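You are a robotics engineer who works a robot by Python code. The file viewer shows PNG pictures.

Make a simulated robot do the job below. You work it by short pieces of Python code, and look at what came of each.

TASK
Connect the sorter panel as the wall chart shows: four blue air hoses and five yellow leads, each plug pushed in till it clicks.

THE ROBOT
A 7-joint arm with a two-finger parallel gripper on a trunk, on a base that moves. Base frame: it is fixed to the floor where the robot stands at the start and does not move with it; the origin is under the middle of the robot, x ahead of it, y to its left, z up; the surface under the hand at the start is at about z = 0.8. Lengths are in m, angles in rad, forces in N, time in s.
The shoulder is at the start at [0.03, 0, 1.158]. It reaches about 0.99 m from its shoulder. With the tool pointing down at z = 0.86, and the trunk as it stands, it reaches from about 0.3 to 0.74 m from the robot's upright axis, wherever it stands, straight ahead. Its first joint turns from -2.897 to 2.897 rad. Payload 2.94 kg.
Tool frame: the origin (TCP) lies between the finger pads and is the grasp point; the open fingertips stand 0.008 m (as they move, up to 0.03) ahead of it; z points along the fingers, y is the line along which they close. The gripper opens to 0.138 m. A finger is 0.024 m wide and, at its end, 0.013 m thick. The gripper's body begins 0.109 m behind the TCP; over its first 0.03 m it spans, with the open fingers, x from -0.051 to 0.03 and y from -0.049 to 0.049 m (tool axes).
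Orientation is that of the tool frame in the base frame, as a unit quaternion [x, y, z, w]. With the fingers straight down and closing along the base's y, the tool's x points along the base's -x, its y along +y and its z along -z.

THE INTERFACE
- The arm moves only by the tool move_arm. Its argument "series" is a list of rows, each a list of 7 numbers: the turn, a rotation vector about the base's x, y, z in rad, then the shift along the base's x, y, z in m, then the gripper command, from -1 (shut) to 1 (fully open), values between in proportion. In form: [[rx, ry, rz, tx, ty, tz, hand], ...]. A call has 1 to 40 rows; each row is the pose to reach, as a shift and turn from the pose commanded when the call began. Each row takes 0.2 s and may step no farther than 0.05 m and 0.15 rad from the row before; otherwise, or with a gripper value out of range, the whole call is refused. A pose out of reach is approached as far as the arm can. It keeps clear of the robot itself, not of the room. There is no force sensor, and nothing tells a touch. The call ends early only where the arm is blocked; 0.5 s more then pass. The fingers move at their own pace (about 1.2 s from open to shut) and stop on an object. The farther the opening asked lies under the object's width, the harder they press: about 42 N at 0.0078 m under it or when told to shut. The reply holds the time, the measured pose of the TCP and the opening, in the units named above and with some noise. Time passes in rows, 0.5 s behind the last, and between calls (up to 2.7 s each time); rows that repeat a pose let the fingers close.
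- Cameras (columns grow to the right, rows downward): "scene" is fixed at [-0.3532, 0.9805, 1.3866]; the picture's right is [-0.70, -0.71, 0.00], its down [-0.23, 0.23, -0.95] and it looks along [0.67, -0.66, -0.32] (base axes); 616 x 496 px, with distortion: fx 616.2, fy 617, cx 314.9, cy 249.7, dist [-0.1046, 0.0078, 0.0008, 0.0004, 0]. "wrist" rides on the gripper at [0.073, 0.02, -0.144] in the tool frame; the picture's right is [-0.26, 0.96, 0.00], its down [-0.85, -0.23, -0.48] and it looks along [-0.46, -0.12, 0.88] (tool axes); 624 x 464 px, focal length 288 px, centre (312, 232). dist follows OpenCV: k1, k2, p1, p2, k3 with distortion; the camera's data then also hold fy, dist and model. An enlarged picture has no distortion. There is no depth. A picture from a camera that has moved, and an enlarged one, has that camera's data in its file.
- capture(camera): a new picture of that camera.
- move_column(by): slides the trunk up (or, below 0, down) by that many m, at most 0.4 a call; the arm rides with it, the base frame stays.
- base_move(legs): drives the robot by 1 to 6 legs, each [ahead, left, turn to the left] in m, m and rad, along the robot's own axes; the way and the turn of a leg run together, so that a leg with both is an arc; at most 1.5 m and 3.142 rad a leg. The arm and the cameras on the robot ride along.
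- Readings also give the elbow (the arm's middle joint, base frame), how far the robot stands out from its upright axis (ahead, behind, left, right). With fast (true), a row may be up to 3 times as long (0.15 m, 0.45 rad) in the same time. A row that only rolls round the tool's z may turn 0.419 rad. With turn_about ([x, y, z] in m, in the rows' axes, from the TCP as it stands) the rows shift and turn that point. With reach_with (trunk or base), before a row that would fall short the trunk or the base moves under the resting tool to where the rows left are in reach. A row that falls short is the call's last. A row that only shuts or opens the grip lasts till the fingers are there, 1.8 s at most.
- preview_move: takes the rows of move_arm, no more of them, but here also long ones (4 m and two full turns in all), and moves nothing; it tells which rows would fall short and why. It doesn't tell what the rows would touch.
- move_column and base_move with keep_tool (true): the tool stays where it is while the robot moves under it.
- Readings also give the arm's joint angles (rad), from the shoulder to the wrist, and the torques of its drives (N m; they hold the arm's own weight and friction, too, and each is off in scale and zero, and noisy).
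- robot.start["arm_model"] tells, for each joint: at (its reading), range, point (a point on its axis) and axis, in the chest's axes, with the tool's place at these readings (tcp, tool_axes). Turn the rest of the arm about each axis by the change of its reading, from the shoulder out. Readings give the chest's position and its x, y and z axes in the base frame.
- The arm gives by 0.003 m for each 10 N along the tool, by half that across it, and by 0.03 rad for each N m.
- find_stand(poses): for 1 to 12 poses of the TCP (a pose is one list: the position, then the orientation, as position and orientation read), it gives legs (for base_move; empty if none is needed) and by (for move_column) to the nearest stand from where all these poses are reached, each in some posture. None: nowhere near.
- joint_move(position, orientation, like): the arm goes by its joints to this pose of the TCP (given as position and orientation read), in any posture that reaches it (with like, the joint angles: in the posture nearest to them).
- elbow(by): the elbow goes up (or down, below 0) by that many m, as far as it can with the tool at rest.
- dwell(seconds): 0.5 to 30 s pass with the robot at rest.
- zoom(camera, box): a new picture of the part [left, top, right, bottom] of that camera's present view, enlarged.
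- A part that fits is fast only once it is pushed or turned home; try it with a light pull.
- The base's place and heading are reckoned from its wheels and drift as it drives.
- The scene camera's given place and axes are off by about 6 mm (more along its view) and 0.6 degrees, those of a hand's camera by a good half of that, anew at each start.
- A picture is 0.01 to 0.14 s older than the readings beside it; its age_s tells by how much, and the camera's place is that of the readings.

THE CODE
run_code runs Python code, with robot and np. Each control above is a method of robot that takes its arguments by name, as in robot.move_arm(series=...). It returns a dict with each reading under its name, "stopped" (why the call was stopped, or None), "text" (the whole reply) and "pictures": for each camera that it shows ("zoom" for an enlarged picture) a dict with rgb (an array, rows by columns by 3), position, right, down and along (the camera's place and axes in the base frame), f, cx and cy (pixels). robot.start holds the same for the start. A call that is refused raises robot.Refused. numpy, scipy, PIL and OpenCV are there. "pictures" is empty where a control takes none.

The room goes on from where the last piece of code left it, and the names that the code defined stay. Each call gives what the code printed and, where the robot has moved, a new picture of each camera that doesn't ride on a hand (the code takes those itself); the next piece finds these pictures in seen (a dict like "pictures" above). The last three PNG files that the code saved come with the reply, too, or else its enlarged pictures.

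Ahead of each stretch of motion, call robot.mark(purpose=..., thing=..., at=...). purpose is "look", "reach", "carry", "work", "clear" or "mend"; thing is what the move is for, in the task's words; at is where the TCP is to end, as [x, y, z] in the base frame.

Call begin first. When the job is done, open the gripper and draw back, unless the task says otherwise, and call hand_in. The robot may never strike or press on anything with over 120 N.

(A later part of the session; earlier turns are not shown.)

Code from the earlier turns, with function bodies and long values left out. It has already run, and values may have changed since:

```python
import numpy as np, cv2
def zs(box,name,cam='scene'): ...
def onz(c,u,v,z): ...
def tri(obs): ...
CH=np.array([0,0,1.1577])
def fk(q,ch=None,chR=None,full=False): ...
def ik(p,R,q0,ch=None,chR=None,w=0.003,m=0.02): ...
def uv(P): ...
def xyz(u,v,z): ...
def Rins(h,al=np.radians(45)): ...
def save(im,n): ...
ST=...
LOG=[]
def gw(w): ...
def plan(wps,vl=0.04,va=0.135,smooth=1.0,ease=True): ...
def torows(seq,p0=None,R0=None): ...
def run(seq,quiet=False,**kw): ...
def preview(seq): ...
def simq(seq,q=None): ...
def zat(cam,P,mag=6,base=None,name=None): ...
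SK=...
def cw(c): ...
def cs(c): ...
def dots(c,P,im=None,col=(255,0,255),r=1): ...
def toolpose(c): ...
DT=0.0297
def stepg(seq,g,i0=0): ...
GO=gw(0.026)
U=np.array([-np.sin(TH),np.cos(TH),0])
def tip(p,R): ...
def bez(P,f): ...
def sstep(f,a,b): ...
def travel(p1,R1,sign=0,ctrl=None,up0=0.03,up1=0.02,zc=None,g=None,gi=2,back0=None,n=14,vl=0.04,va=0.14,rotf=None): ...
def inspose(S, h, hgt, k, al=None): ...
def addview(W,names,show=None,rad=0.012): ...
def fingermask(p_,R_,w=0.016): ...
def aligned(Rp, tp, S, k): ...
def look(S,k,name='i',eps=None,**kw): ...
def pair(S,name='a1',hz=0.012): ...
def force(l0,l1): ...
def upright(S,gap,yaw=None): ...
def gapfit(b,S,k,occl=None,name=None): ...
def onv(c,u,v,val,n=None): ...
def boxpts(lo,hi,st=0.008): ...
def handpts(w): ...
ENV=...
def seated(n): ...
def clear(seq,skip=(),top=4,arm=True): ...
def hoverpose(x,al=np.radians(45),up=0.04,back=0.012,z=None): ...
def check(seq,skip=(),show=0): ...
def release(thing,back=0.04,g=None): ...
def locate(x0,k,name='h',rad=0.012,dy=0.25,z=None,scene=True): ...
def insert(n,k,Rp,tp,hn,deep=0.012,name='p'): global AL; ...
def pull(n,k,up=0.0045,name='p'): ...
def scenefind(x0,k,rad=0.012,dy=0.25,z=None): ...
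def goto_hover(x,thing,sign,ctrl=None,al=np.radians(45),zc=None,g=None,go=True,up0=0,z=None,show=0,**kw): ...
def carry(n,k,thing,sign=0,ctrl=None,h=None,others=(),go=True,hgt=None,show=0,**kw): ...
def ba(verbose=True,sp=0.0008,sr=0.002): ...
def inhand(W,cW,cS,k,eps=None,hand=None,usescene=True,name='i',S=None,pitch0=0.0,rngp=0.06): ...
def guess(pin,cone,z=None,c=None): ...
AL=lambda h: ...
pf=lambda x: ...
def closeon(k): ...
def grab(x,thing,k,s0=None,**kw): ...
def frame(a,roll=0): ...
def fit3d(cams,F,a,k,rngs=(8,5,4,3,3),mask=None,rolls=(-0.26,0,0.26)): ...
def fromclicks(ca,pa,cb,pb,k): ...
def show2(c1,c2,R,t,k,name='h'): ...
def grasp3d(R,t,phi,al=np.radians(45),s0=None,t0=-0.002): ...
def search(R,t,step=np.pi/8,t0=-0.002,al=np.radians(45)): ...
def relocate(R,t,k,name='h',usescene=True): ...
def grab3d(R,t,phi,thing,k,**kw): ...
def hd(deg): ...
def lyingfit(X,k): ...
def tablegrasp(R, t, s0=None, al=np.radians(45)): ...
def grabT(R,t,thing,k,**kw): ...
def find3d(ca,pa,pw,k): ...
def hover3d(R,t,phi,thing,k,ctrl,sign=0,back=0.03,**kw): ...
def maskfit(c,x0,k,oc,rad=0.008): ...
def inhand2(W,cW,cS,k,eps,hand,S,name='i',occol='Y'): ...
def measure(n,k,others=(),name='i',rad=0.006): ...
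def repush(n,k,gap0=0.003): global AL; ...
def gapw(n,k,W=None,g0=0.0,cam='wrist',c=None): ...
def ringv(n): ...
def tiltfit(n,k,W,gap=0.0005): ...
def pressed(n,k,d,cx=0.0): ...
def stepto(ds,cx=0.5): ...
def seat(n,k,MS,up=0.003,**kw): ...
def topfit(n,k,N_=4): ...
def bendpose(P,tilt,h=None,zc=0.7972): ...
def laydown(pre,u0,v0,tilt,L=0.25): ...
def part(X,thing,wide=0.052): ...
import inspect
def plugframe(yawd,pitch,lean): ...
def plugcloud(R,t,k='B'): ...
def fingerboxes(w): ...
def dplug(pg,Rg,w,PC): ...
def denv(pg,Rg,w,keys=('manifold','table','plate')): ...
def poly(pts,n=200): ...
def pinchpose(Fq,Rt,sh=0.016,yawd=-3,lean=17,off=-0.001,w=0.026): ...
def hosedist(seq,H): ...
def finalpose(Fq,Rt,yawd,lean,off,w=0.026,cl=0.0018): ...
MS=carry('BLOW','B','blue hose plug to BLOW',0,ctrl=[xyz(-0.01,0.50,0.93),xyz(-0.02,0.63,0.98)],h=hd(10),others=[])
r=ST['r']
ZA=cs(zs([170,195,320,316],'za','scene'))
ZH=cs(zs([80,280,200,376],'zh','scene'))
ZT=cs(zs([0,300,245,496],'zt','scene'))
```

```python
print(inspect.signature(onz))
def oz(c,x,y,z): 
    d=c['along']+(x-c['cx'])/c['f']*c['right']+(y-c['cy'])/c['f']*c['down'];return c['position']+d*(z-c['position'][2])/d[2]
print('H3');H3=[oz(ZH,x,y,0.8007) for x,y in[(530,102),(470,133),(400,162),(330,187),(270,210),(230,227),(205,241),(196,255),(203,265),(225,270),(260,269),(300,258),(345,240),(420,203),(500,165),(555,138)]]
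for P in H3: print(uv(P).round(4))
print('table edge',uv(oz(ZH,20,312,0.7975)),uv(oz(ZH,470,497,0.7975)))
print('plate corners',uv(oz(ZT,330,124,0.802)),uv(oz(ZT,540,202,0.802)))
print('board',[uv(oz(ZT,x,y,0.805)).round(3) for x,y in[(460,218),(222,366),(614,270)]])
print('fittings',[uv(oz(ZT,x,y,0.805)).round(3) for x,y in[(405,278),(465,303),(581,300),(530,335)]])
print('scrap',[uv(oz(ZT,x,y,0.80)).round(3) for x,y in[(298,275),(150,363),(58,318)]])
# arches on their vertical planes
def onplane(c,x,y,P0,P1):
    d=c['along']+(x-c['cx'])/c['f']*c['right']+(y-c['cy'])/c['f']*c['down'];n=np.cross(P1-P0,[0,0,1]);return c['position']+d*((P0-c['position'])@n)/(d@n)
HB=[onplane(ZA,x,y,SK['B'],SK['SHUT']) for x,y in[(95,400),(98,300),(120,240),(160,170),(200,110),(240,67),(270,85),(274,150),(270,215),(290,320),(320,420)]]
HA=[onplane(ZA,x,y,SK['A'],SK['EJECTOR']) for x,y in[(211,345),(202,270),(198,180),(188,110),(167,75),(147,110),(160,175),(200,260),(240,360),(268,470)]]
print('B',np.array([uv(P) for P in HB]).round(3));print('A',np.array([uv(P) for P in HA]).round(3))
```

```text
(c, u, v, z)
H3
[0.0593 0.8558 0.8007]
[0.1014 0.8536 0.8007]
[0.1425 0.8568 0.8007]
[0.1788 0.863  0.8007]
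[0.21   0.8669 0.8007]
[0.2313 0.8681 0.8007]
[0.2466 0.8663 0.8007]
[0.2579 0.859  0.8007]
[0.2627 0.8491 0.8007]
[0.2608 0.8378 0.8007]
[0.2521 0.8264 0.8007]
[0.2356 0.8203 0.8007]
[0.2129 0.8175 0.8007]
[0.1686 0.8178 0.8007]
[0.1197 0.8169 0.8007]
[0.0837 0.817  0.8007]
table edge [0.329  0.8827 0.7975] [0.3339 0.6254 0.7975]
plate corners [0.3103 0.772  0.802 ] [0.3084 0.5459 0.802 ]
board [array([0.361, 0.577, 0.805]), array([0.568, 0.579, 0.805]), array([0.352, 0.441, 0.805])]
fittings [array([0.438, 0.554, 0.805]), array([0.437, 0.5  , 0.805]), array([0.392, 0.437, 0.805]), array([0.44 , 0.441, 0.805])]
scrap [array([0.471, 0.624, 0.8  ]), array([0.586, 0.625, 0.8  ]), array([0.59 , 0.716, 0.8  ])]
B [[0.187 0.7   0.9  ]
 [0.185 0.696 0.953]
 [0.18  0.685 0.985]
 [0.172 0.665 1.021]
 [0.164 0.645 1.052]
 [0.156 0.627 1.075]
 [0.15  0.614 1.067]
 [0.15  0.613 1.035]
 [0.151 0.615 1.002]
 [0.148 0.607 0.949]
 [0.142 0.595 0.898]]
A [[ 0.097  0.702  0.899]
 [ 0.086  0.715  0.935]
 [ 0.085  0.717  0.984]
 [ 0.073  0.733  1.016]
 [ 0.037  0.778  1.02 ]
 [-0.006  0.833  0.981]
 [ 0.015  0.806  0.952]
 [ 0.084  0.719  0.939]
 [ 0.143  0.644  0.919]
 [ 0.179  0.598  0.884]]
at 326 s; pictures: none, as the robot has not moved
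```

```python
for x,y,z in[(167,75,1.075),(147,110,1.055),(160,175,1.02),(200,260,0.975),(188,110,1.05),(198,180,1.0),(250,185,1.02),(310,195,1.01)]: print(uv(oz(ZA,x,y,z)).round(3))
```

```text
[0.187 0.644 1.075]
[0.185 0.66  1.055]
[0.175 0.662 1.02 ]
[0.16  0.652 0.975]
[0.161 0.655 1.05 ]
[0.123 0.684 1.   ]
[0.162 0.617 1.02 ]
[0.134 0.604 1.01 ]
at 326 s; pictures: none, as the robot has not moved
```

```python
HA=[SK['EJECTOR']+[0,0,0.04]]+[oz(ZA,x,y,z) for x,y,z in[(198,180,1.0),(188,110,1.05),(167,75,1.075),(147,110,1.05)]]+[xyz(0.19,0.62,1.0),xyz(0.188,0.6,0.94),SK['A']+[0,0,0.04]]
HC=[SK['C']+[0,0,0.04],xyz(0.10,0.595,0.93),xyz(0.135,0.60,0.98),xyz(0.162,0.60,1.02),xyz(0.12,0.58,1.015),xyz(0.08,0.64,1.0),xyz(0.03,0.69,0.96),SK['BLOW']+[0,0,0.04]]
def dens(H,n=5): H=np.array(H);return np.concatenate([np.linspace(H[i],H[i+1],n) for i in range(len(H)-1)])
HALL=np.concatenate([dens(HA),dens(HB,3),dens(HC)])
def hoseclear(p,R,g,q,ch=None,H=None):
    H=HALL if H is None else H
    F_,B_=handpts(max((g+1)/2*0.138,0.016));A=np.concatenate([F_,B_])@R.T+p
    d1=np.linalg.norm(A[:,None]-H[None],axis=2).min();pts=fk(q,ch,full=True)[2]
    d2=np.linalg.norm(np.linspace(pts[3],pts[5],12)[:,None]-H[None],axis=2).min()-0.055
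    return d1*1e3,d2*1e3
AP=xyz(0.2625,0.847,0.8007);FL=np.diag([-1,-1,1.])
for dz in (0,-0.05,-0.1,-0.15):
  for tilt in (30,35,40):
    for hh in (0,-8):
      for flip in (0,):
        p,R=bendpose(AP,np.radians(tilt),hd(hh));q0=np.array([0,1.2,0,0.8,0,0.5,0.3])
        q,e=ik(p,R,q0,ch=CH+[0,0,dz]);print(dz,tilt,hh,flip,'e %.1f'%(e*1e3),q.round(2),np.round(hoseclear(p,R,gw(0.022),q,CH+[0,0,dz])),end=' ');clear([(p,R,gw(0.022))],arm=False,top=4)
```

```text
0 30 0 0 e 23.9 [-0.62  1.68 -0.13  0.19 -0.12  0.75  0.5 ] [38. -9.] clear: finger-table -0.8@0, finger-wall 23.2@0, body-rearB 41.5@0, body-plugSHUT 53.0@0
0 30 -8 0 e 30.6 [-0.65  1.68 -0.18  0.19 -0.15  0.78  0.69] [54.  5.] clear: finger-table -0.8@0, finger-wall 20.1@0, body-rearB 41.5@0, finger-cyl 53.0@0
0 35 0 0 e 9.4 [-0.64  1.7  -0.16  0.2  -0.16  0.68  0.57] [28.  0.] clear: finger-table -0.8@0, finger-wall 24.3@0, body-rearB 27.0@0, body-plugSHUT 40.1@0
0 35 -8 0 e 17.7 [-0.67  1.7  -0.23  0.19 -0.19  0.73  0.78] [49. 17.] clear: finger-table -0.8@0, finger-wall 21.2@0, body-rearB 27.0@0, body-plugSHUT 45.5@0
0 40 0 0 e 0.1 [-0.69  1.61 -0.26  0.42 -0.18  0.5   0.68] [26. 12.] clear: finger-table -0.8@0, body-rearB 11.9@0, finger-wall 25.6@0, body-plugSHUT 28.1@0
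0 40 -8 0 e 6.0 [-0.7   1.72 -0.3   0.2  -0.24  0.68  0.88] [48. 31.] clear: finger-table -0.8@0, body-rearB 11.9@0, finger-wall 22.5@0, body-plugSHUT 38.7@0
-0.05 30 0 0 e 17.1 [-0.62  1.61 -0.11  0.2  -0.12  0.83  0.48] [38. -9.] clear: finger-table -0.8@0, finger-wall 23.2@0, body-rearB 41.5@0, body-plugSHUT 53.0@0
-0.05 30 -8 0 e 23.8 [-0.65  1.61 -0.17  0.19 -0.15  0.85  0.67] [54.  5.] clear: finger-table -0.8@0, finger-wall 20.1@0, body-rearB 41.5@0, finger-cyl 53.0@0
-0.05 35 0 0 e 1.8 [-0.64  1.61 -0.15  0.22 -0.16  0.75  0.54] [28.  1.] clear: finger-table -0.8@0, finger-wall 24.3@0, body-rearB 27.0@0, body-plugSHUT 40.1@0
-0.05 35 -8 0 e 10.1 [-0.67  1.63 -0.21  0.2  -0.19  0.8   0.74] [49. 18.] clear: finger-table -0.8@0, finger-wall 21.2@0, body-rearB 27.0@0, body-plugSHUT 45.5@0
-0.05 40 0 0 e 0.1 [-0.71  1.46 -0.26  0.6  -0.16  0.47  0.66] [26. 13.] clear: finger-table -0.8@0, body-rearB 11.9@0, finger-wall 25.6@0, body-plugSHUT 28.1@0
-0.05 40 -8 0 e 0.1 [-0.73  1.56 -0.3   0.38 -0.22  0.66  0.85] [48. 33.] clear: finger-table -0.8@0, body-rearB 11.9@0, finger-wall 22.5@0, body-plugSHUT 38.7@0
-0.1 30 0 0 e 13.1 [-0.62  1.54 -0.11  0.2  -0.12  0.9   0.46] [38. -8.] clear: finger-table -0.8@0, finger-wall 23.2@0, body-rearB 41.5@0, body-plugSHUT 53.0@0
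-0.1 30 -8 0 e 19.8 [-0.65  1.54 -0.16  0.19 -0.15  0.93  0.64] [54.  7.] clear: finger-table -0.8@0, finger-wall 20.1@0, body-rearB 41.5@0, finger-cyl 53.0@0
-0.1 35 0 0 e 0.2 [-0.65  1.45 -0.14  0.4  -0.16  0.74  0.53] [28.  2.] clear: finger-table -0.8@0, finger-wall 24.3@0, body-rearB 27.0@0, body-plugSHUT 40.1@0
-0.1 35 -8 0 e 5.4 [-0.67  1.55 -0.2   0.2  -0.19  0.88  0.71] [49. 20.] clear: finger-table -0.8@0, finger-wall 21.2@0, body-rearB 27.0@0, body-plugSHUT 45.5@0
-0.1 40 0 0 e 0.1 [-0.72  1.34 -0.24  0.69 -0.17  0.49  0.63] [26. 14.] clear: finger-table -0.8@0, body-rearB 11.9@0, finger-wall 25.6@0, body-plugSHUT 28.1@0
-0.1 40 -8 0 e 0.1 [-0.75  1.42 -0.3   0.53 -0.21  0.65  0.82] [48. 34.] clear: finger-table -0.8@0, body-rearB 11.9@0, finger-wall 22.5@0, body-plugSHUT 38.7@0
-0.15 30 0 0 e 12.0 [-0.62  1.47 -0.1   0.2  -0.12  0.97  0.44] [38. -6.] clear: finger-table -0.8@0, finger-wall 23.2@0, body-rearB 41.5@0, body-plugSHUT 53.0@0
-0.15 30 -8 0 e 18.6 [-0.65  1.47 -0.15  0.2  -0.15  0.99  0.62] [54.  8.] clear: finger-table -0.8@0, finger-wall 20.1@0, body-rearB 41.5@0, finger-cyl 53.0@0
-0.15 35 0 0 e 0.1 [-0.65  1.36 -0.13  0.45 -0.17  0.78  0.51] [28.  2.] clear: finger-table -0.8@0, finger-wall 24.3@0, body-rearB 27.0@0, body-plugSHUT 40.1@0
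-0.15 35 -8 0 e 3.7 [-0.67  1.48 -0.18  0.21 -0.19  0.94  0.68] [49. 22.] clear: finger-table -0.8@0, finger-wall 21.2@0, body-rearB 27.0@0, body-plugSHUT 45.5@0
-0.15 40 0 0 e 0.0 [-0.71  1.25 -0.22  0.73 -0.18  0.54  0.6 ] [26. 15.] clear: finger-table -0.8@0, body-rearB 11.9@0, finger-wall 25.6@0, body-plugSHUT 28.1@0
-0.15 40 -8 0 e 0.1 [-0.75  1.33 -0.28  0.58 -0.21  0.69  0.79] [48. 35.] clear: finger-table -0.8@0, body-rearB 11.9@0, finger-wall 22.5@0, body-plugSHUT 38.7@0
at 326 s; pictures: none, as the robot has not moved
```

```python
for i,l in enumerate(LOG):
    if 255<l['t']<300: print(i,l['t'],l['width'],uv(np.array(l['position'])).round(3),np.round(l['joint angles'],2),l['stopped'] if 'stopped' in l else '')
```

```text
125 255.9 0.0159 [-0.099  0.68   0.917] [-0.55  1.   -0.65  1.87  2.4   0.63 -2.15] None
126 258.3 0.0159 [-0.097  0.677  0.895] [-0.57  1.1  -0.67  1.87  2.56  0.73 -2.23] None
127 259.1 0.0159 [-0.097  0.68   0.894] [-0.57  1.08 -0.66  1.87  2.52  0.7  -2.22] None
128 260.6 0.0258 [-0.096  0.635  0.938] [-0.63  0.94 -0.73  2.06  2.49  0.76 -2.25] None
129 263.1 0.0258 [-0.028  0.795  0.869] [-0.51  1.32 -0.68  1.01  1.07  0.63 -0.59] None
130 264.5 0.0216 [-0.029  0.809  0.83 ] [-0.47  1.44 -0.68  0.85  1.05  0.64 -0.51] None
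131 265.6 0.0033 [-0.029  0.809  0.83 ] [-0.46  1.45 -0.68  0.84  1.05  0.64 -0.52] None
132 272.2 0.0027 [-0.04   0.743  1.232] [-0.75  0.66 -0.94  1.35  0.88  0.8  -0.59] None
133 277.9 0.0056 [-0.025  0.522  1.231] [-1.1  -0.1  -0.86  2.05 -0.12  0.58  0.06] stopped in row 10: the arm was blocked; the commanded pose is now the measured one
134 287.3 0.0056 [-0.032  0.504  1.212] [-1.09 -0.06 -0.9   2.03 -0.04  0.68 -0.02] stopped in row 4: the arm was blocked; the commanded pose is now the measured one
135 293.0 0.0 [-0.062  0.454  1.11 ] [ 0.01  0.22  0.13  1.96 -0.03  0.93 -0.1 ] None
136 295.8 0.0181 [-0.016  0.428  0.857] [-0.44  1.09  0.13  1.57 -0.63  1.23 -0.24] None
137 297.7 0.0515 [-0.013  0.431  0.83 ] [-0.44  1.16  0.12  1.52 -0.63  1.21 -0.23] None
at 326 s; pictures: none, as the robot has not moved
```

```python
TL=np.radians(40);HH=hd(-3);G22=gw(0.022)
pB,RB=bendpose(AP,TL,HH);pH=pB+[0,0,0.028]-0.012*HH
def wp(u,v,z,tilt,hh,g): R=Rins(hd(hh),np.radians(90-tilt));return (xyz(u,v,z)-DT*R[:,2],R,g)
def report(seq,q=None,step=2,H=None):
    Q=simq(seq,q)
    for i in list(range(0,len(seq),step))+[len(seq)-1]:
        p_,R_,g_=seq[i];print(i,uv(tip(p_,R_)).round(3),Q[i].round(2),np.round(hoseclear(p_,R_,g_,Q[i,:7],H=H)))
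    return Q
p,R=ST['p'],ST['R'];d=-R[:,2];sv=dict(p=ST['p'],R=ST['R'],g=ST['g'])
ST['p']=p+0.012*d;ST['g']=GO
sq=plan([(p+0.05*d,R,GO),wp(-0.025,0.635,1.02,42,6,GO),wp(0.0,0.655,1.125,40,3,GO),wp(0.15,0.68,1.135,38,0,GO),wp(0.27,0.72,1.11,38,-3,GO),wp(0.275,0.80,0.97,39,-3,GO),(pH,RB,GO)],vl=0.04,smooth=1.0)
ST.update(sv)
seq1=[(p,R,GO),(p+0.004*d,R,GO),(p+0.012*d,R,GO)]+stepg(sq,G22,8)
seq1=[(a_,b_,(GO if i<10 else G22)) for i,(a_,b_,c_) in enumerate(seq1)]
Q=report(seq1);clear(seq1[4:]);preview(seq1+[(pB,RB,G22)]);print(len(seq1))
```

```text
0 [0.011 0.696 0.877] [-0.59  0.97 -0.47  1.9  -0.61 -0.59  0.72  0.  ] [ 15. 131.]
2 [0.01  0.687 0.885] [-0.59  0.94 -0.48  1.93 -0.61 -0.6   0.71  0.  ] [ 15. 140.]
4 [-0.001  0.66   0.932] [-0.6   0.78 -0.49  2.05 -0.69 -0.56  0.73  0.01] [ 28. 183.]
6 [-0.016  0.643  1.001] [-0.53  0.54 -0.43  2.1  -0.92 -0.37  0.89  0.04] [ 55. 242.]
8 [-0.011  0.646  1.071] [-0.57  0.39 -0.45  2.05 -1.64 -0.23  1.63  0.26] [ 91. 280.]
10 [0.026 0.658 1.119] [-0.99  0.42 -0.85  1.93 -2.12 -0.35  2.28  0.07] [112. 293.]
12 [0.094 0.671 1.131] [-1.23  0.54 -1.03  1.82 -2.25 -0.44  2.61  0.03] [ 71. 277.]
14 [0.167 0.687 1.129] [-1.35  0.71 -1.1   1.67 -2.29 -0.54  2.87  0.02] [ 58. 263.]
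16 [0.233 0.71  1.114] [-1.41  0.98 -1.27  1.48 -2.1  -0.72  2.98  0.08] [ 62. 251.]
18 [0.268 0.741 1.073] [-1.39  1.42 -1.66  1.32 -1.59 -1.03  2.98  2.96] [ 76. 211.]
20 [0.273 0.777 1.009] [-1.3   1.47 -1.52  1.22 -1.57 -0.88  2.98 10.56] [ 53. 142.]
22 [0.272 0.808 0.94 ] [-1.21  1.53 -1.39  1.1  -1.57 -0.73  2.98 16.61] [45. 73.]
24 [0.266 0.833 0.869] [-1.11  1.61 -1.28  0.97 -1.57 -0.6   2.98 22.79] [39. 16.]
26 [0.263 0.844 0.833] [-1.06  1.65 -1.23  0.9  -1.57 -0.53  2.98 27.67] [28.  5.]
26 [0.263 0.844 0.833] [-1.06  1.65 -1.23  0.9  -1.57 -0.53  2.98 27.67] [28.  5.]
clear: finger-table 27.2@22, finger-wall 36.4@22, body-plugSHUT 37.1@22, body-rearB 39.9@22
would fall short: row 20, 21, 22, 23, 24, 25, 26, 27, 28 (row 20: joint 7 at its end (1 is at the shoulder); short by 0.027 m and 0.0 rad; another posture of the arm reaches the last pose; with reach_with the robot looks for a place from which the rows are in reach)
27
at 326 s; pictures: scene
```

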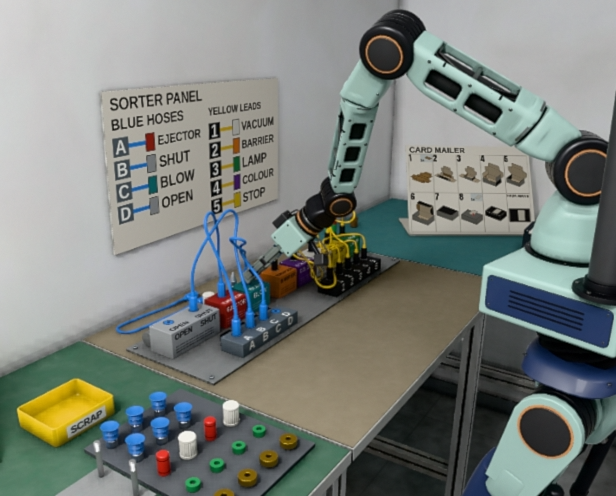

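```python
def mk1(h1,h2,h3,t1=42,t2=40):
    p,R=ST['p'],ST['R'];d=-R[:,2];sv=dict(p=ST['p'],R=ST['R'],g=ST['g'])
    ST['p']=p+0.012*d;ST['g']=GO
    sq=plan([(p+0.05*d,R,GO),wp(-0.025,0.635,1.02,t1,h1,GO),wp(0.0,0.655,1.125,t2,h2,GO),wp(0.15,0.68,1.135,38,h3,GO),wp(0.27,0.72,1.11,38,-3,GO),wp(0.275,0.80,0.97,39,-3,GO),(pH,RB,GO)],vl=0.04,smooth=1.0)
    ST.update(sv)
    s=[(p,R,GO),(p+0.004*d,R,GO),(p+0.012*d,R,GO)]+sq
    return [(a_,b_,(GO if i<10 else G22)) for i,(a_,b_,c_) in enumerate(s)]
for hs in [(10,10,5),(15,15,8),(20,20,10),(25,25,15),(15,25,15),(30,30,20)]:
  for t in [(42,40),(30,25)]:
    s=mk1(*hs,*t);Q=simq(s);r=robot.preview_move(series=torows(s+[(pB,RB,G22)]))
    print(hs,t,len(s),'end',Q[-1].round(2),'maxdq %.2f'%np.abs(np.diff(Q[:,:7],axis=0)).max(),'minq2 %.2f'%Q[:,1].min(),r['text'][:90])
```

```text
(10, 10, 5) (42, 40) 27 end [-1.06  1.65 -1.23  0.9  -1.57 -0.53  2.98 27.67] maxdq 0.36 minq2 0.38 would fall short: row 20, 21, 22, 23, 24, 25, 26, 27, 28 (row 20: joint 7 at its end (1 is
(10, 10, 5) (30, 25) 27 end [-1.06  1.65 -1.23  0.9  -1.57 -0.53  2.98 27.67] maxdq 0.59 minq2 0.57 would fall short: row 20, 21, 22, 23, 24, 25, 26, 27, 28 (row 20: joint 7 at its end (1 is
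(15, 15, 8) (42, 40) 27 end [-1.06  1.65 -1.23  0.9  -1.57 -0.53  2.98 27.67] maxdq 0.34 minq2 0.39 would fall short: row 20, 21, 22, 23, 24, 25, 26, 27, 28 (row 20: joint 7 at its end (1 is
(15, 15, 8) (30, 25) 27 end [-1.06  1.65 -1.23  0.9  -1.57 -0.53  2.98 27.67] maxdq 0.49 minq2 0.55 would fall short: row 20, 21, 22, 23, 24, 25, 26, 27, 28 (row 20: joint 7 at its end (1 is
(20, 20, 10) (42, 40) 27 end [-1.06  1.65 -1.23  0.9  -1.57 -0.53  2.98 27.67] maxdq 0.36 minq2 0.40 would fall short: row 20, 21, 22, 23, 24, 25, 26, 27, 28 (row 20: joint 7 at its end (1 is
(20, 20, 10) (30, 25) 27 end [-1.06  1.65 -1.23  0.9  -1.57 -0.53  2.98 27.67] maxdq 0.44 minq2 0.55 would fall short: row 20, 21, 22, 23, 24, 25, 26, 27, 28 (row 20: joint 7 at its end (1 is
(25, 25, 15) (42, 40) 27 end [-1.06  1.65 -1.23  0.9  -1.57 -0.53  2.98 27.67] maxdq 0.38 minq2 0.42 would fall short: row 20, 21, 22, 23, 24, 25, 26, 27, 28 (row 20: joint 7 at its end (1 is
(25, 25, 15) (30, 25) 27 end [-1.06  1.65 -1.23  0.9  -1.57 -0.53  2.98 27.67] maxdq 0.42 minq2 0.54 would fall short: row 20, 21, 22, 23, 24, 25, 26, 27, 28 (row 20: joint 7 at its end (1 is
(15, 25, 15) (42, 40) 27 end [-1.06  1.65 -1.23  0.9  -1.57 -0.53  2.98 27.67] maxdq 0.38 minq2 0.40 would fall short: row 20, 21, 22, 23, 24, 25, 26, 27, 28 (row 20: joint 7 at its end (1 is
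(15, 25, 15) (30, 25) 27 end [-1.06  1.65 -1.23  0.9  -1.57 -0.53  2.98 27.67] maxdq 0.48 minq2 0.52 would fall short: row 20, 21, 22, 23, 24, 25, 26, 27, 28 (row 20: joint 7 at its end (1 is
(30, 30, 20) (42, 40) 27 end [-1.06  1.65 -1.23  0.9  -1.57 -0.53  2.98 27.67] maxdq 0.39 minq2 0.44 would fall short: row 20, 21, 22, 23, 24, 25, 26, 27, 28 (row 20: joint 7 at its end (1 is
(30, 30, 20) (30, 25) 27 end [-1.06  1.65 -1.23  0.9  -1.57 -0.53  2.98 27.67] maxdq 0.41 minq2 0.53 would fall short: row 20, 21, 22, 23, 24, 25, 26, 27, 28 (row 20: joint 7 at its end (1 is
at 326 s; pictures: scene
```

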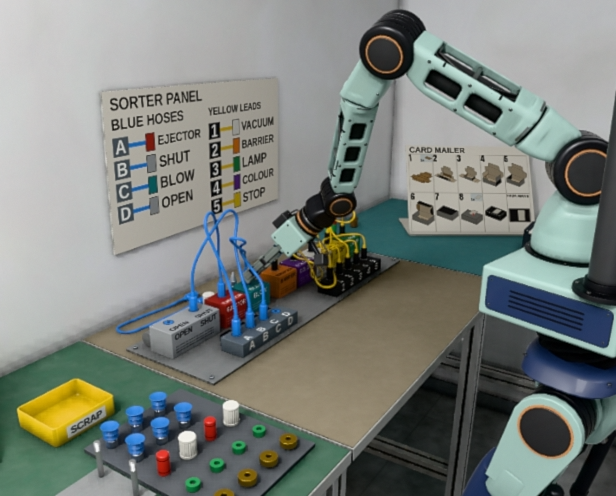

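```python
def mk1(h1,h2,h3,t1=42,t2=40,u1=-0.035):
    p,R=ST['p'],ST['R'];d=-R[:,2];sv=dict(p=ST['p'],R=ST['R'],g=ST['g'])
    ST['p']=p+0.012*d;ST['g']=GO
    sq=plan([(p+0.05*d,R,GO),wp(u1,0.635,1.0,t1,h1,GO),wp(-0.01,0.655,1.125,t2,h2,GO),wp(0.15,0.68,1.135,38,h3,GO),wp(0.27,0.72,1.11,38,-3,GO),wp(0.275,0.80,0.97,39,-3,GO),(pH,RB,GO)],vl=0.04,smooth=1.0)
    ST.update(sv)
    s=[(p,R,GO),(p+0.004*d,R,GO),(p+0.012*d,R,GO)]+sq
    return [(a_,b_,(GO if i<10 else G22)) for i,(a_,b_,c_) in enumerate(s)]
for hs in [(0,0,0),(-5,-5,0),(-10,-10,0),(-15,-15,0),(-20,-20,-5)]:
  for t in [(42,40),(30,25),(20,20)]:
    s=mk1(*hs,*t);Q=simq(s);r=robot.preview_move(series=torows(s+[(pB,RB,G22)]))
    print(hs,t,len(s),'end',Q[-1].round(2),'maxdq %.2f'%np.abs(np.diff(Q[:,:7],axis=0)).max(),'minq2 %.2f'%Q[:,1].min(),r['text'][:90])
```

```text
(0, 0, 0) (42, 40) 27 end [-1.06  1.65 -1.23  0.9  -1.57 -0.53  2.98 27.67] maxdq 0.76 minq2 0.40 every row is in reach
(0, 0, 0) (30, 25) 27 end [-1.06  1.65 -1.23  0.9  -1.57 -0.53  2.98 27.67] maxdq 0.88 minq2 0.60 every row is in reach
(0, 0, 0) (20, 20) 28 end [-0.55  1.48  0.35  0.63 -1.13  0.58  1.12  0.01] maxdq 0.49 minq2 0.46 every row is in reach
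(-5, -5, 0) (42, 40) 27 end [-0.65  1.46  0.04  0.63 -0.72  0.5   1.    0.01] maxdq 0.25 minq2 0.31 every row is in reach
(-5, -5, 0) (30, 25) 27 end [-0.59  1.47  0.23  0.63 -0.98  0.55  1.08  0.01] maxdq 0.45 minq2 0.42 every row is in reach
(-5, -5, 0) (20, 20) 28 end [-0.56  1.48  0.3   0.63 -1.06  0.57  1.11  0.01] maxdq 0.48 minq2 0.45 every row is in reach
(-10, -10, 0) (42, 40) 27 end [-0.7   1.47 -0.13  0.63 -0.47  0.47  0.91  0.01] maxdq 0.15 minq2 0.32 every row is in reach
(-10, -10, 0) (30, 25) 28 end [-0.61  1.47  0.15  0.63 -0.87  0.53  1.05  0.01] maxdq 0.30 minq2 0.41 every row is in reach
(-10, -10, 0) (20, 20) 29 end [-0.58  1.47  0.24  0.63 -1.    0.55  1.09  0.01] maxdq 0.44 minq2 0.44 every row is in reach
(-15, -15, 0) (42, 40) 28 end [-0.73  1.47 -0.25  0.63 -0.29  0.46  0.83  0.01] maxdq 0.14 minq2 0.34 every row is in reach
(-15, -15, 0) (30, 25) 28 end [-0.64  1.47  0.06  0.63 -0.75  0.51  1.01  0.01] maxdq 0.23 minq2 0.40 every row is in reach
(-15, -15, 0) (20, 20) 29 end [-0.6   1.47  0.2   0.63 -0.94  0.54  1.07  0.01] maxdq 0.37 minq2 0.43 every row is in reach
(-20, -20, -5) (42, 40) 28 end [-0.76  1.48 -0.33  0.63 -0.16  0.45  0.77  0.01] maxdq 0.13 minq2 0.39 every row is in reach
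(-20, -20, -5) (30, 25) 29 end [-0.66  1.46 -0.01  0.63 -0.66  0.49  0.98  0.01] maxdq 0.20 minq2 0.40 every row is in reach
(-20, -20, -5) (20, 20) 30 end [-0.61  1.47  0.17  0.63 -0.9   0.53  1.06  0.01] maxdq 0.27 minq2 0.43 every row is in reach
at 326 s; pictures: scene
```

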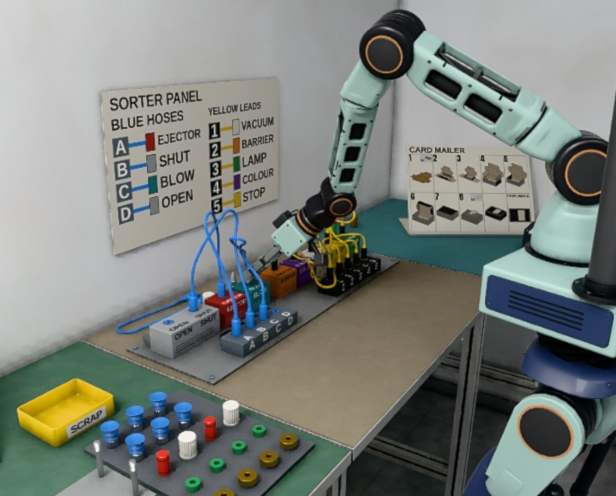

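```python
seq1=mk1(-15,-15,0,37,34);Q=report(seq1);clear(seq1[4:]);preview(seq1+[(pB,RB,G22)])
robot.mark(purpose='clear',thing='plug in socket BLOW',at=[float(v) for v in seq1[3][0]])
run(seq1[:4],quiet=True)
W=robot.capture(camera='wrist')['pictures']['wrist'];print('gap',gapw('BLOW','B',W)[0]);save(W['rgb'],'w');c=zat('wrist',SK['BLOW']+[0,0,0.01],6,W,'zw')
```

```text
0 [0.011 0.696 0.877] [-0.59  0.97 -0.47  1.9  -0.61 -0.59  0.72  0.  ] [ 15. 131.]
2 [0.01  0.687 0.885] [-0.59  0.94 -0.48  1.93 -0.61 -0.6   0.71  0.  ] [ 15. 140.]
4 [-0.002  0.661  0.924] [-0.63  0.79 -0.5   2.04 -0.61 -0.5   0.74  0.01] [ 27. 171.]
6 [-0.021  0.644  0.975] [-0.64  0.61 -0.46  2.06 -0.59 -0.2   0.85  0.02] [ 46. 204.]
8 [-0.026  0.642  1.036] [-0.53  0.45 -0.28  1.98 -0.53  0.13  0.83  0.03] [ 77. 234.]
10 [-0.006  0.652  1.1  ] [-0.43  0.36 -0.13  1.86 -0.42  0.37  0.69  0.02] [112. 275.]
12 [0.051 0.664 1.128] [-0.48  0.35 -0.07  1.79 -0.41  0.44  0.67  0.  ] [ 95. 282.]
14 [0.126 0.678 1.132] [-0.58  0.4  -0.06  1.72 -0.45  0.44  0.7   0.01] [ 66. 271.]
16 [0.199 0.697 1.124] [-0.7   0.51 -0.08  1.58 -0.49  0.49  0.81  0.01] [ 60. 258.]
18 [0.256 0.723 1.099] [-0.79  0.67 -0.1   1.39 -0.51  0.56  0.9   0.01] [ 72. 238.]
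20 [0.272 0.758 1.043] [-0.79  0.85 -0.12  1.24 -0.51  0.53  0.93  0.01] [ 71. 182.]
22 [0.273 0.794 0.976] [-0.76  1.03 -0.12  1.08 -0.51  0.49  0.94  0.01] [ 49. 116.]
24 [0.269 0.821 0.905] [-0.73  1.23 -0.13  0.91 -0.52  0.45  0.95  0.01] [51. 57.]
26 [0.264 0.841 0.844] [-0.7   1.42 -0.11  0.69 -0.51  0.46  0.93  0.02] [27. 25.]
27 [0.263 0.844 0.833] [-0.69  1.47 -0.11  0.63 -0.51  0.48  0.92  0.01] [28. 22.]
clear: finger-table 27.2@23, finger-wall 36.4@23, body-plugSHUT 37.1@23, finger-plugBLOW 38.5@0
every row is in reach
gap 3.2526065174565133e-16
at 327 s; pictures: scene, w.png, zw.png
```

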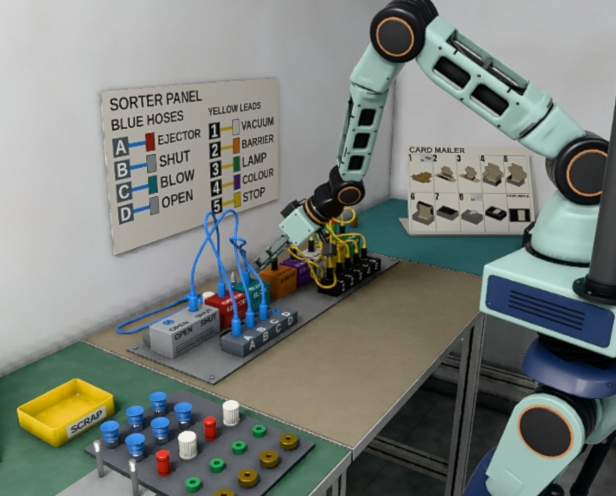

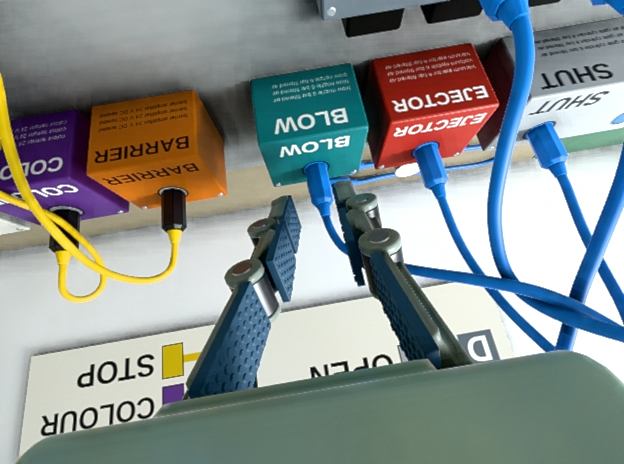

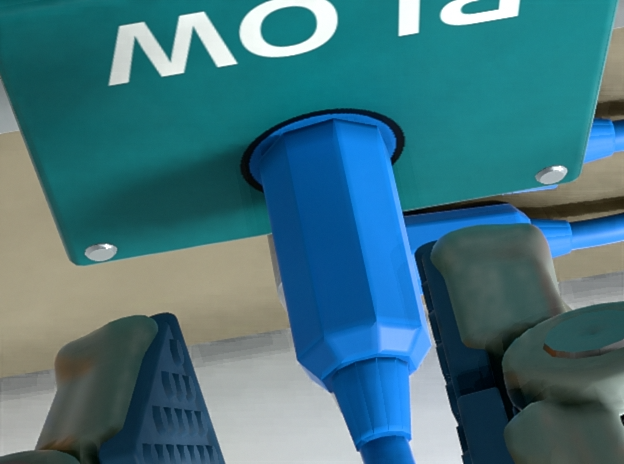

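```python
ZC=cs(zs([215,220,315,300],'zc','scene'));CW=cw(W)
```

```text
at 327 s; pictures: zc.png
```

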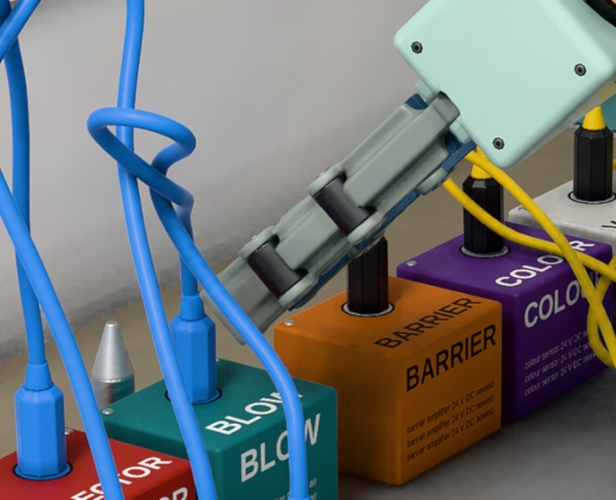

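```python
def trace(cA,sp,cB,wpts,win=150):
    wp_=poly(wpts,400);last=0;H=[]
    for s in sp:
        es=[tri([(cA,*s),(cB,*w)]) for w in wp_[last:last+win]];e=np.array([x[1][0] for x in es]);i=int(np.argmin(e+np.arange(len(e))*1e-6));last+=i;H.append(es[i][0]);print(s,wp_[last].round(),uv(es[i][0]).round(3),'%.4f'%e[i])
    return H
H1_=trace(ZC,[(191,290),(187,250),(185,205),(160,185),(125,158),(97,128)],CW,[(326,212),(331,228),(340,245),(360,260),(410,271),(460,279),(520,290),(580,308),(624,325),(700,360)],250)
H2_=trace(ZC,[(298,480),(290,400),(250,335),(200,268),(165,210),(158,170),(188,143)],CW,[(513,20),(508,70),(500,150),(495,220),(502,262),(525,290),(570,312),(624,338),(700,380)],250)
HC=[SK['BLOW']+[0,0,0.04]]+H1_+H2_[::-1]
HALL=np.concatenate([dens(HA),dens(HB,3),dens(HC)])
Q=report(seq1[4:16],step=1)
```

```text
(191, 290) [328. 219.] [0.015 0.698 0.903] 0.0001
(187, 250) [337. 240.] [0.018 0.697 0.919] 0.0001
(185, 205) [403. 269.] [0.049 0.673 0.95 ] 0.0000
(160, 185) [543. 297.] [0.099 0.643 0.977] 0.0000
(125, 158) [630. 328.] [0.124 0.637 0.995] 0.0000
(97, 128) [700. 360.] [0.142 0.635 1.01 ] 0.0002
(298, 480) [511.  39.] [0.091 0.594 0.88 ] 0.0000
(290, 400) [504. 108.] [0.084 0.602 0.904] 0.0000
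(250, 335) [498. 173.] [0.084 0.619 0.924] 0.0001
(200, 268) [497. 232.] [0.087 0.637 0.945] 0.0000
(165, 210) [514. 276.] [0.093 0.647 0.966] 0.0000
(158, 170) [569. 311.] [0.105 0.64  0.985] 0.0000
(188, 143) [640. 347.] [0.111 0.622 0.999] 0.0000
0 [-0.002  0.661  0.924] [-0.62  0.79 -0.49  2.04 -0.6  -0.5   0.74  0.01] [ 19. 188.]
1 [-0.012  0.651  0.949] [-0.64  0.7  -0.49  2.07 -0.59 -0.37  0.79  0.01] [ 36. 197.]
2 [-0.021  0.644  0.975] [-0.64  0.61 -0.46  2.06 -0.58 -0.2   0.84  0.02] [ 57. 205.]
3 [-0.027  0.641  1.003] [-0.6   0.53 -0.39  2.03 -0.57 -0.02  0.87  0.02] [ 76. 217.]
4 [-0.026  0.642  1.036] [-0.53  0.45 -0.28  1.98 -0.53  0.13  0.83  0.03] [ 97. 234.]
5 [-0.019  0.647  1.07 ] [-0.46  0.4  -0.19  1.92 -0.46  0.27  0.75  0.03] [120. 255.]
6 [-0.006  0.652  1.1  ] [-0.44  0.36 -0.13  1.86 -0.41  0.37  0.69  0.02] [130. 275.]
7 [0.017 0.658 1.119] [-0.45  0.35 -0.1   1.82 -0.4   0.43  0.66  0.01] [117. 284.]
8 [0.051 0.664 1.128] [-0.48  0.35 -0.08  1.79 -0.4   0.44  0.66  0.  ] [ 95. 282.]
9 [0.088 0.671 1.131] [-0.53  0.37 -0.07  1.76 -0.42  0.44  0.68  0.  ] [ 75. 277.]
10 [0.126 0.678 1.132] [-0.58  0.4  -0.06  1.72 -0.45  0.44  0.7   0.01] [ 66. 271.]
11 [0.164 0.686 1.13 ] [-0.64  0.44 -0.07  1.66 -0.47  0.46  0.75  0.01] [ 58. 264.]
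11 [0.164 0.686 1.13 ] [-0.64  0.44 -0.07  1.66 -0.47  0.46  0.75  0.01] [ 58. 264.]
at 327 s; pictures: none, as the robot has not moved
```

```python
robot.mark(purpose='reach',thing='last blue hose, by its bend',at=[float(v) for v in pB])
run(seq1[4:])
W=robot.capture(camera='wrist')['pictures']['wrist'];p_,R_=toolpose(W);print('cam-derived err',uv(p_-ST['p'])*1e3)
cz=cw(zat('wrist',AP-0.015*U,3,W));save(np.concatenate([W['rgb'],dots(cz,np.array(H3))],1),'w')
ZH=cs(zs([90,270,210,366],'zh','scene'))
```

```text
t 332.6 pos [0.7436 0.4492 0.8575] err mm [2.0312 1.5089 1.835 ] rot mrad [-1.3604  1.152   3.4402] w 0.0217 
 q [-0.672  1.475 -0.051  0.611 -0.576  0.497  0.93 ] tq [-0.17, -20.38, -1.43, -11.73, -0.45, -0.58, 0.08] chest [-0.0005  0.0001  1.2062]
cam-derived err [ 1.2816 -0.0695  0.9578]
at 333 s; pictures: scene, w.png, zh.png
```

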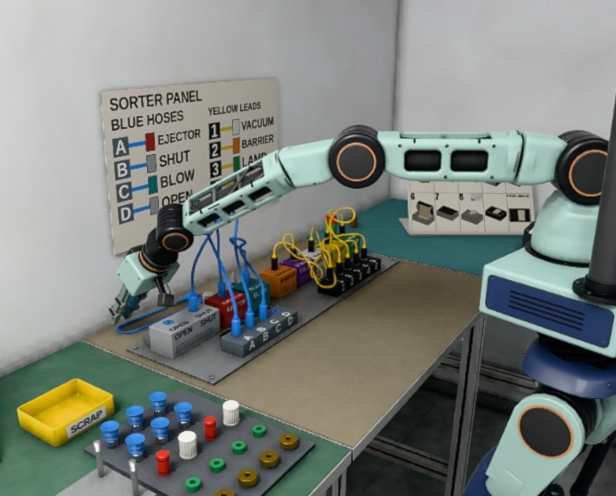

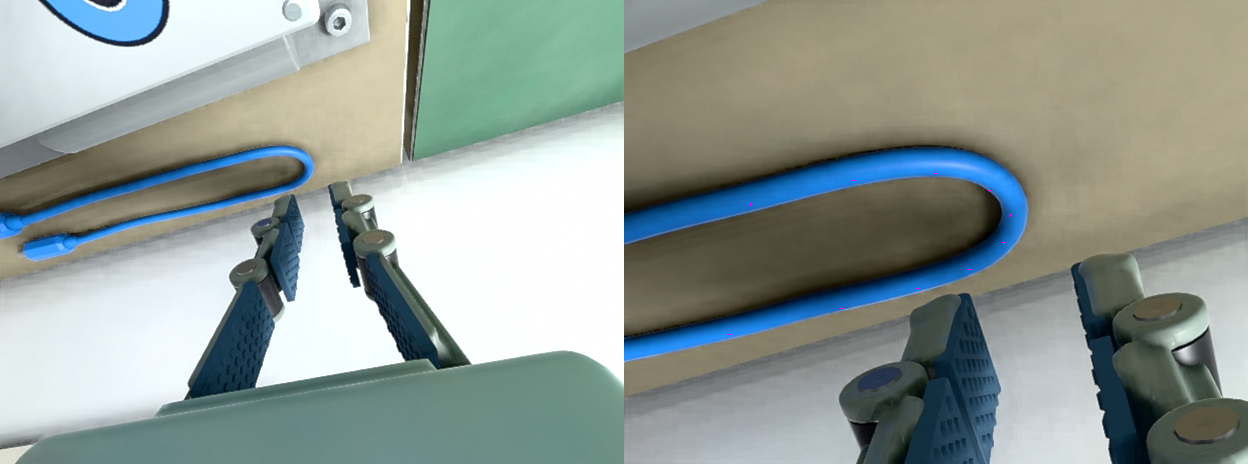

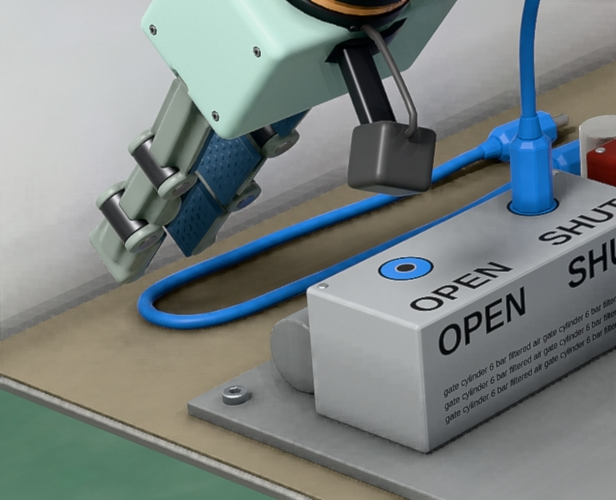

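```python
wz=[(10,226),(126,197),(230,171),(280,162),(330,162),(365,177),(386,200),(389,222),(378,246),(345,267),(290,284),(216,302),(106,329),(10,347)]
Hn=trace(ZH,[(290,291),(250,307),(215,317),(180,321),(155,317),(145,303),(160,287),(195,268),(240,250),(300,228)],cz,wz,200)
Bc=np.array([[x,y,z] for x in(0.058,0.1) for y in(0,0.044) for z in(-0.178,-0.14)])@R_.T+p_
F_,_=handpts(0.0217);im=dots(ZH,Bc,r=2);im=dots(ZH,F_[::3]@R_.T+p_,im,col=(255,255,0),r=0);save(im,'zh');print(np.array([uv(b) for b in Bc]).round(3))
```

```text
(290, 291) [145. 192.] [0.222 0.81  0.806] 0.0000
(250, 307) [242. 169.] [0.242 0.812 0.807] 0.0000
(215, 317) [318. 162.] [0.257 0.817 0.807] 0.0000
(180, 321) [368. 180.] [0.263 0.831 0.804] 0.0001
(155, 317) [387. 208.] [0.264 0.845 0.802] 0.0000
(145, 303) [378. 245.] [0.258 0.858 0.802] 0.0000
(160, 287) [345. 267.] [0.248 0.859 0.805] 0.0004
(195, 268) [345. 267.] [0.256 0.827 0.826] 0.0001
(240, 250) [227. 299.] [0.228 0.832 0.822] 0.0000
(300, 228) [ 86. 333.] [0.19  0.836 0.817] 0.0000
[[0.273 0.667 0.956]
 [0.272 0.691 0.927]
 [0.317 0.669 0.956]
 [0.316 0.693 0.927]
 [0.274 0.634 0.929]
 [0.273 0.659 0.9  ]
 [0.318 0.637 0.929]
 [0.317 0.661 0.9  ]]
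at 333 s; pictures: zh.png
```

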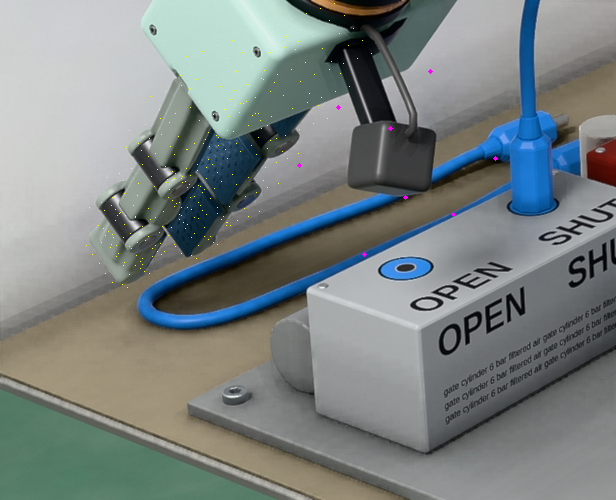

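```python
AP=xyz(0.2638,0.8415,0.802);pB,RB=bendpose(AP-xyz(0.0012,0,0),TL,HH,zc=0.7970)
seqg=stepg(plan([(pB+[0,0,0.011]-0.002*HH,RB,0),(pB,RB,0)],vl=0.01,smooth=0.4),G22)
Qg=simq(seqg);clear(seqg)
def mk2(vend=0.43,uend=-0.07):
    sv=dict(p=ST['p'],R=ST['R'],g=ST['g']);ST.update(p=pB,R=RB,g=-1)
    W_=[wp(0.266,0.842,0.90,40,-3,-1),wp(0.272,0.828,1.0,40,-3,-1),wp(0.282,0.805,1.10,39,-3,-1),wp(0.292,0.765,1.14,37,-4,-1),wp(0.298,0.66,1.142,28,-6,-1),wp(0.295,0.56,1.135,17,-8,-1),wp(0.275,0.485,1.10,10,-8,-1),
        wp(0.245,0.455,1.04,8,-6,-1),wp(0.17,0.44,0.98,8,-3,-1),wp(0.08,0.433,0.91,8,0,-1),wp(0.0,vend,0.85,8,0,-1)]
    pe,Re=bendpose(xyz(uend,vend,0),np.radians(8),zc=0.802);W_.append((pe,Re,-1))
    s=stepg(plan(W_,vl=0.034,smooth=1.2),-1);ST.update(sv);return s,pe,Re
seq2,pe,Re=mk2();Q=report(seq2,q=Qg[-1,:7]);print(len(seq2),'maxdq',np.abs(np.diff(Q[:,:7],axis=0)).max())
r=robot.preview_move(series=torows([seqg[-1]]+seq2[1::2]+[seq2[-1]]));print(r['text'])
```

```text
clear: finger-table -1.0@4, body-rearB 11.7@4, body-plugSHUT 28.6@4, finger-wall 29.9@4
0 [0.263 0.849 0.821] [-0.66  1.53 -0.04  0.52 -0.57  0.52  0.91  0.03] [33. 20.]
2 [0.266 0.843 0.887] [-0.68  1.34 -0.05  0.73 -0.57  0.51  0.92  0.01] [43. 42.]
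4 [0.269 0.834 0.952] [-0.68  1.19 -0.03  0.84 -0.56  0.55  0.9   0.01] [55. 87.]
6 [0.274 0.823 1.017] [-0.69  1.07 -0.    0.89 -0.55  0.63  0.86  0.  ] [ 82. 144.]
8 [0.281 0.805 1.078] [-0.69  0.96  0.03  0.92 -0.53  0.72  0.82  0.  ] [116. 206.]
10 [0.289 0.768 1.124] [-0.72  0.84  0.04  0.99 -0.5   0.82  0.83  0.  ] [135. 262.]
12 [0.295 0.708 1.14 ] [-0.74  0.71  0.06  1.13 -0.47  0.89  0.86  0.01] [116. 301.]
14 [0.296 0.639 1.139] [-0.76  0.61  0.09  1.27 -0.41  0.96  0.89  0.  ] [109. 328.]
16 [0.293 0.572 1.131] [-0.75  0.51  0.13  1.41 -0.34  1.01  0.91  0.  ] [121. 344.]
18 [0.28  0.512 1.108] [-0.73  0.43  0.16  1.58 -0.26  0.99  0.9   0.01] [146. 340.]
20 [0.256 0.471 1.066] [-0.69  0.39  0.17  1.77 -0.22  0.88  0.87  0.01] [155. 314.]
22 [0.217 0.451 1.02 ] [-0.63  0.37  0.17  1.94 -0.22  0.73  0.8   0.01] [155. 278.]
24 [0.168 0.441 0.979] [-0.54  0.38  0.16  2.09 -0.23  0.57  0.69  0.01] [151. 246.]
26 [0.116 0.436 0.938] [-0.44  0.42  0.14  2.19 -0.26  0.42  0.58  0.01] [149. 225.]
28 [0.064 0.433 0.898] [-0.32  0.5   0.12  2.25 -0.31  0.27  0.48  0.01] [151. 217.]
30 [0.011 0.432 0.859] [-0.2   0.6   0.09  2.26 -0.37  0.15  0.4   0.01] [157. 224.]
32 [-0.043  0.438  0.822] [-0.07  0.72  0.07  2.22 -0.43  0.08  0.31  0.01] [181. 241.]
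34 [-0.07   0.442  0.804] [ 0.    0.78  0.08  2.17 -0.46  0.06  0.27  0.  ] [188. 250.]
34 [-0.07   0.442  0.804] [ 0.    0.78  0.08  2.17 -0.46  0.06  0.27  0.  ] [188. 250.]
35 maxdq 0.12461365489555432
every row is in reach
at 333 s; pictures: scene
```

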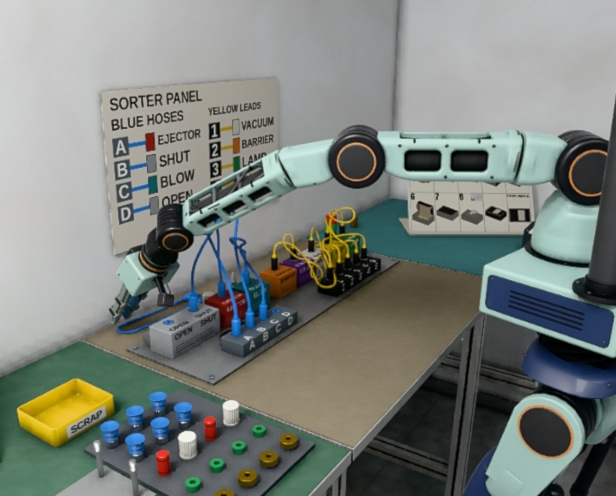

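```python
def mk2(vend=0.43,uend=-0.06):
    sv=dict(p=ST['p'],R=ST['R'],g=ST['g']);ST.update(p=pB,R=RB,g=-1)
    W_=[wp(0.266,0.842,0.90,40,-3,-1),wp(0.272,0.828,1.0,40,-3,-1),wp(0.282,0.805,1.10,39,-3,-1),wp(0.292,0.765,1.14,37,-4,-1),wp(0.298,0.66,1.142,28,-6,-1),wp(0.295,0.56,1.135,17,-8,-1),wp(0.278,0.485,1.105,9,-8,-1),
        wp(0.245,0.455,1.045,5,-6,-1),wp(0.17,0.445,1.003,3,-3,-1),wp(0.09,0.44,0.948,3,0,-1),wp(0.02,0.437,0.875,3,0,-1),wp(-0.025,0.437,0.83,3,0,-1)]
    pe,Re=bendpose(xyz(uend,vend,0),np.radians(3),zc=0.8015);W_.append((pe,Re,-1))
    s=stepg(plan(W_,vl=0.033,smooth=1.2),-1);ST.update(sv);return s,pe,Re
seq2,pe,Re=mk2();Q=simq(seq2,Qg[-1,:7]);print(len(seq2),'min q2',Q[:,1].min(),'min q6',Q[:,5].min())
r=robot.preview_move(series=torows([seqg[-1]]+seq2[1::2]+[seq2[-1]]));print(r['text'])
if Q[:,1].min()>0.29 and len(seq2)<=40 and 'every row' in r['text']:
    robot.mark(purpose='reach',thing='last blue hose, by its bend',at=[float(v) for v in pB])
    r=run(seqg+[(pB,RB,G22),(pB,RB,-1)],quiet=True);print('width',r['width'],'err',uv(ST['pm']-pB)*1e3)
    Wg=robot.capture(camera='wrist')['pictures']['wrist'];save(Wg['rgb'],'wg')
    if 0.002<r['width']<0.007 and not r['stopped']:
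        robot.mark(purpose='carry',thing='last blue hose to the front of the table',at=[float(v) for v in pe])
        r=run(seq2);W=robot.capture(camera='wrist')['pictures']['wrist'];save(W['rgb'],'w')
```

```text
36 min q2 0.38867566110999485 min q6 0.207206136338879
every row is in reach
width 0.0029 err [-1.1809  1.1596  2.935 ]
STOPPED t: 340.2
position: [0.4078, 0.3736, 1.1182]
orientation: [-0.052, 0.996, 0.004, 0.077]
width: 0.0
joint angles: [-0.684, 0.415, 0.194, 1.656, -0.222, 0.974, 0.869]
joint torques: [-0.13, -12.28, 0.25, -11.24, -0.11, -0.06, 0.04]
elbow: [0.1634, 0.1172, 1.5231]
joints allow a turn about the tool's z of: [3.142, -4.538]
trunk travel left (down, up): [-0.427, 0.027]
robot x, y, heading: [-0.0, -0.0011, 0.001]
stands out: [0.441, 0.283, 0.422, 0.283]
chest position: [0.001, 0.0005, 1.2069]
chest axes: [[1.0, 0.0, -0.0001], [0.0, 1.0, 0.0], [0.0001, 0.0, 1.0]]
stopped in row 23: the arm was blocked; the commanded pose is now the measured one
at 340 s; pictures: scene, wg.png, w.png
```

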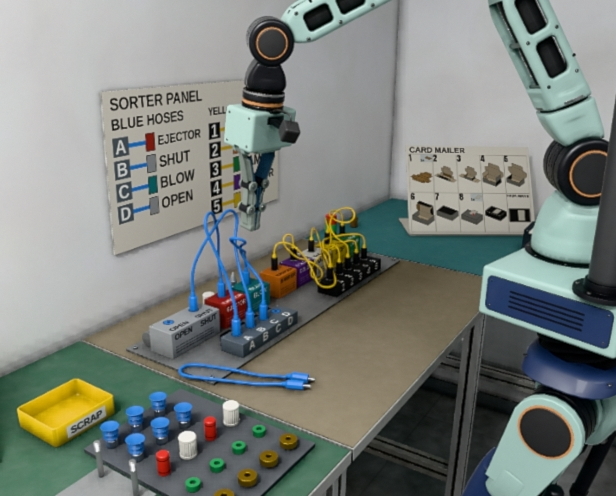

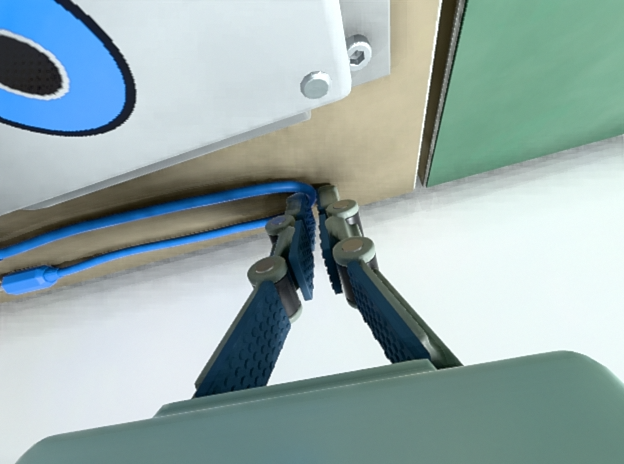

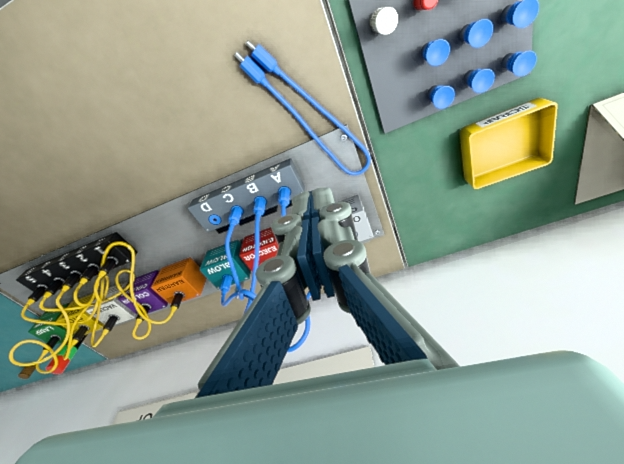

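```python
ST['g']=-1
ZT2=cs(zs([0,300,245,496],'zt','scene'));ZS=cs(zs([170,320,330,448],'zs','scene'));ZW=cw(zs([200,20,400,200],'zw','wrist'))
a_=ZT['rgb'].astype(float);b_=ZT2['rgb'].astype(float);print('changed px',(np.abs(a_-b_).max(2)>60)[200:].mean())
```

```text
changed px 0.0023647186147186146
at 340 s; pictures: zt.png, zs.png, zw.png
```

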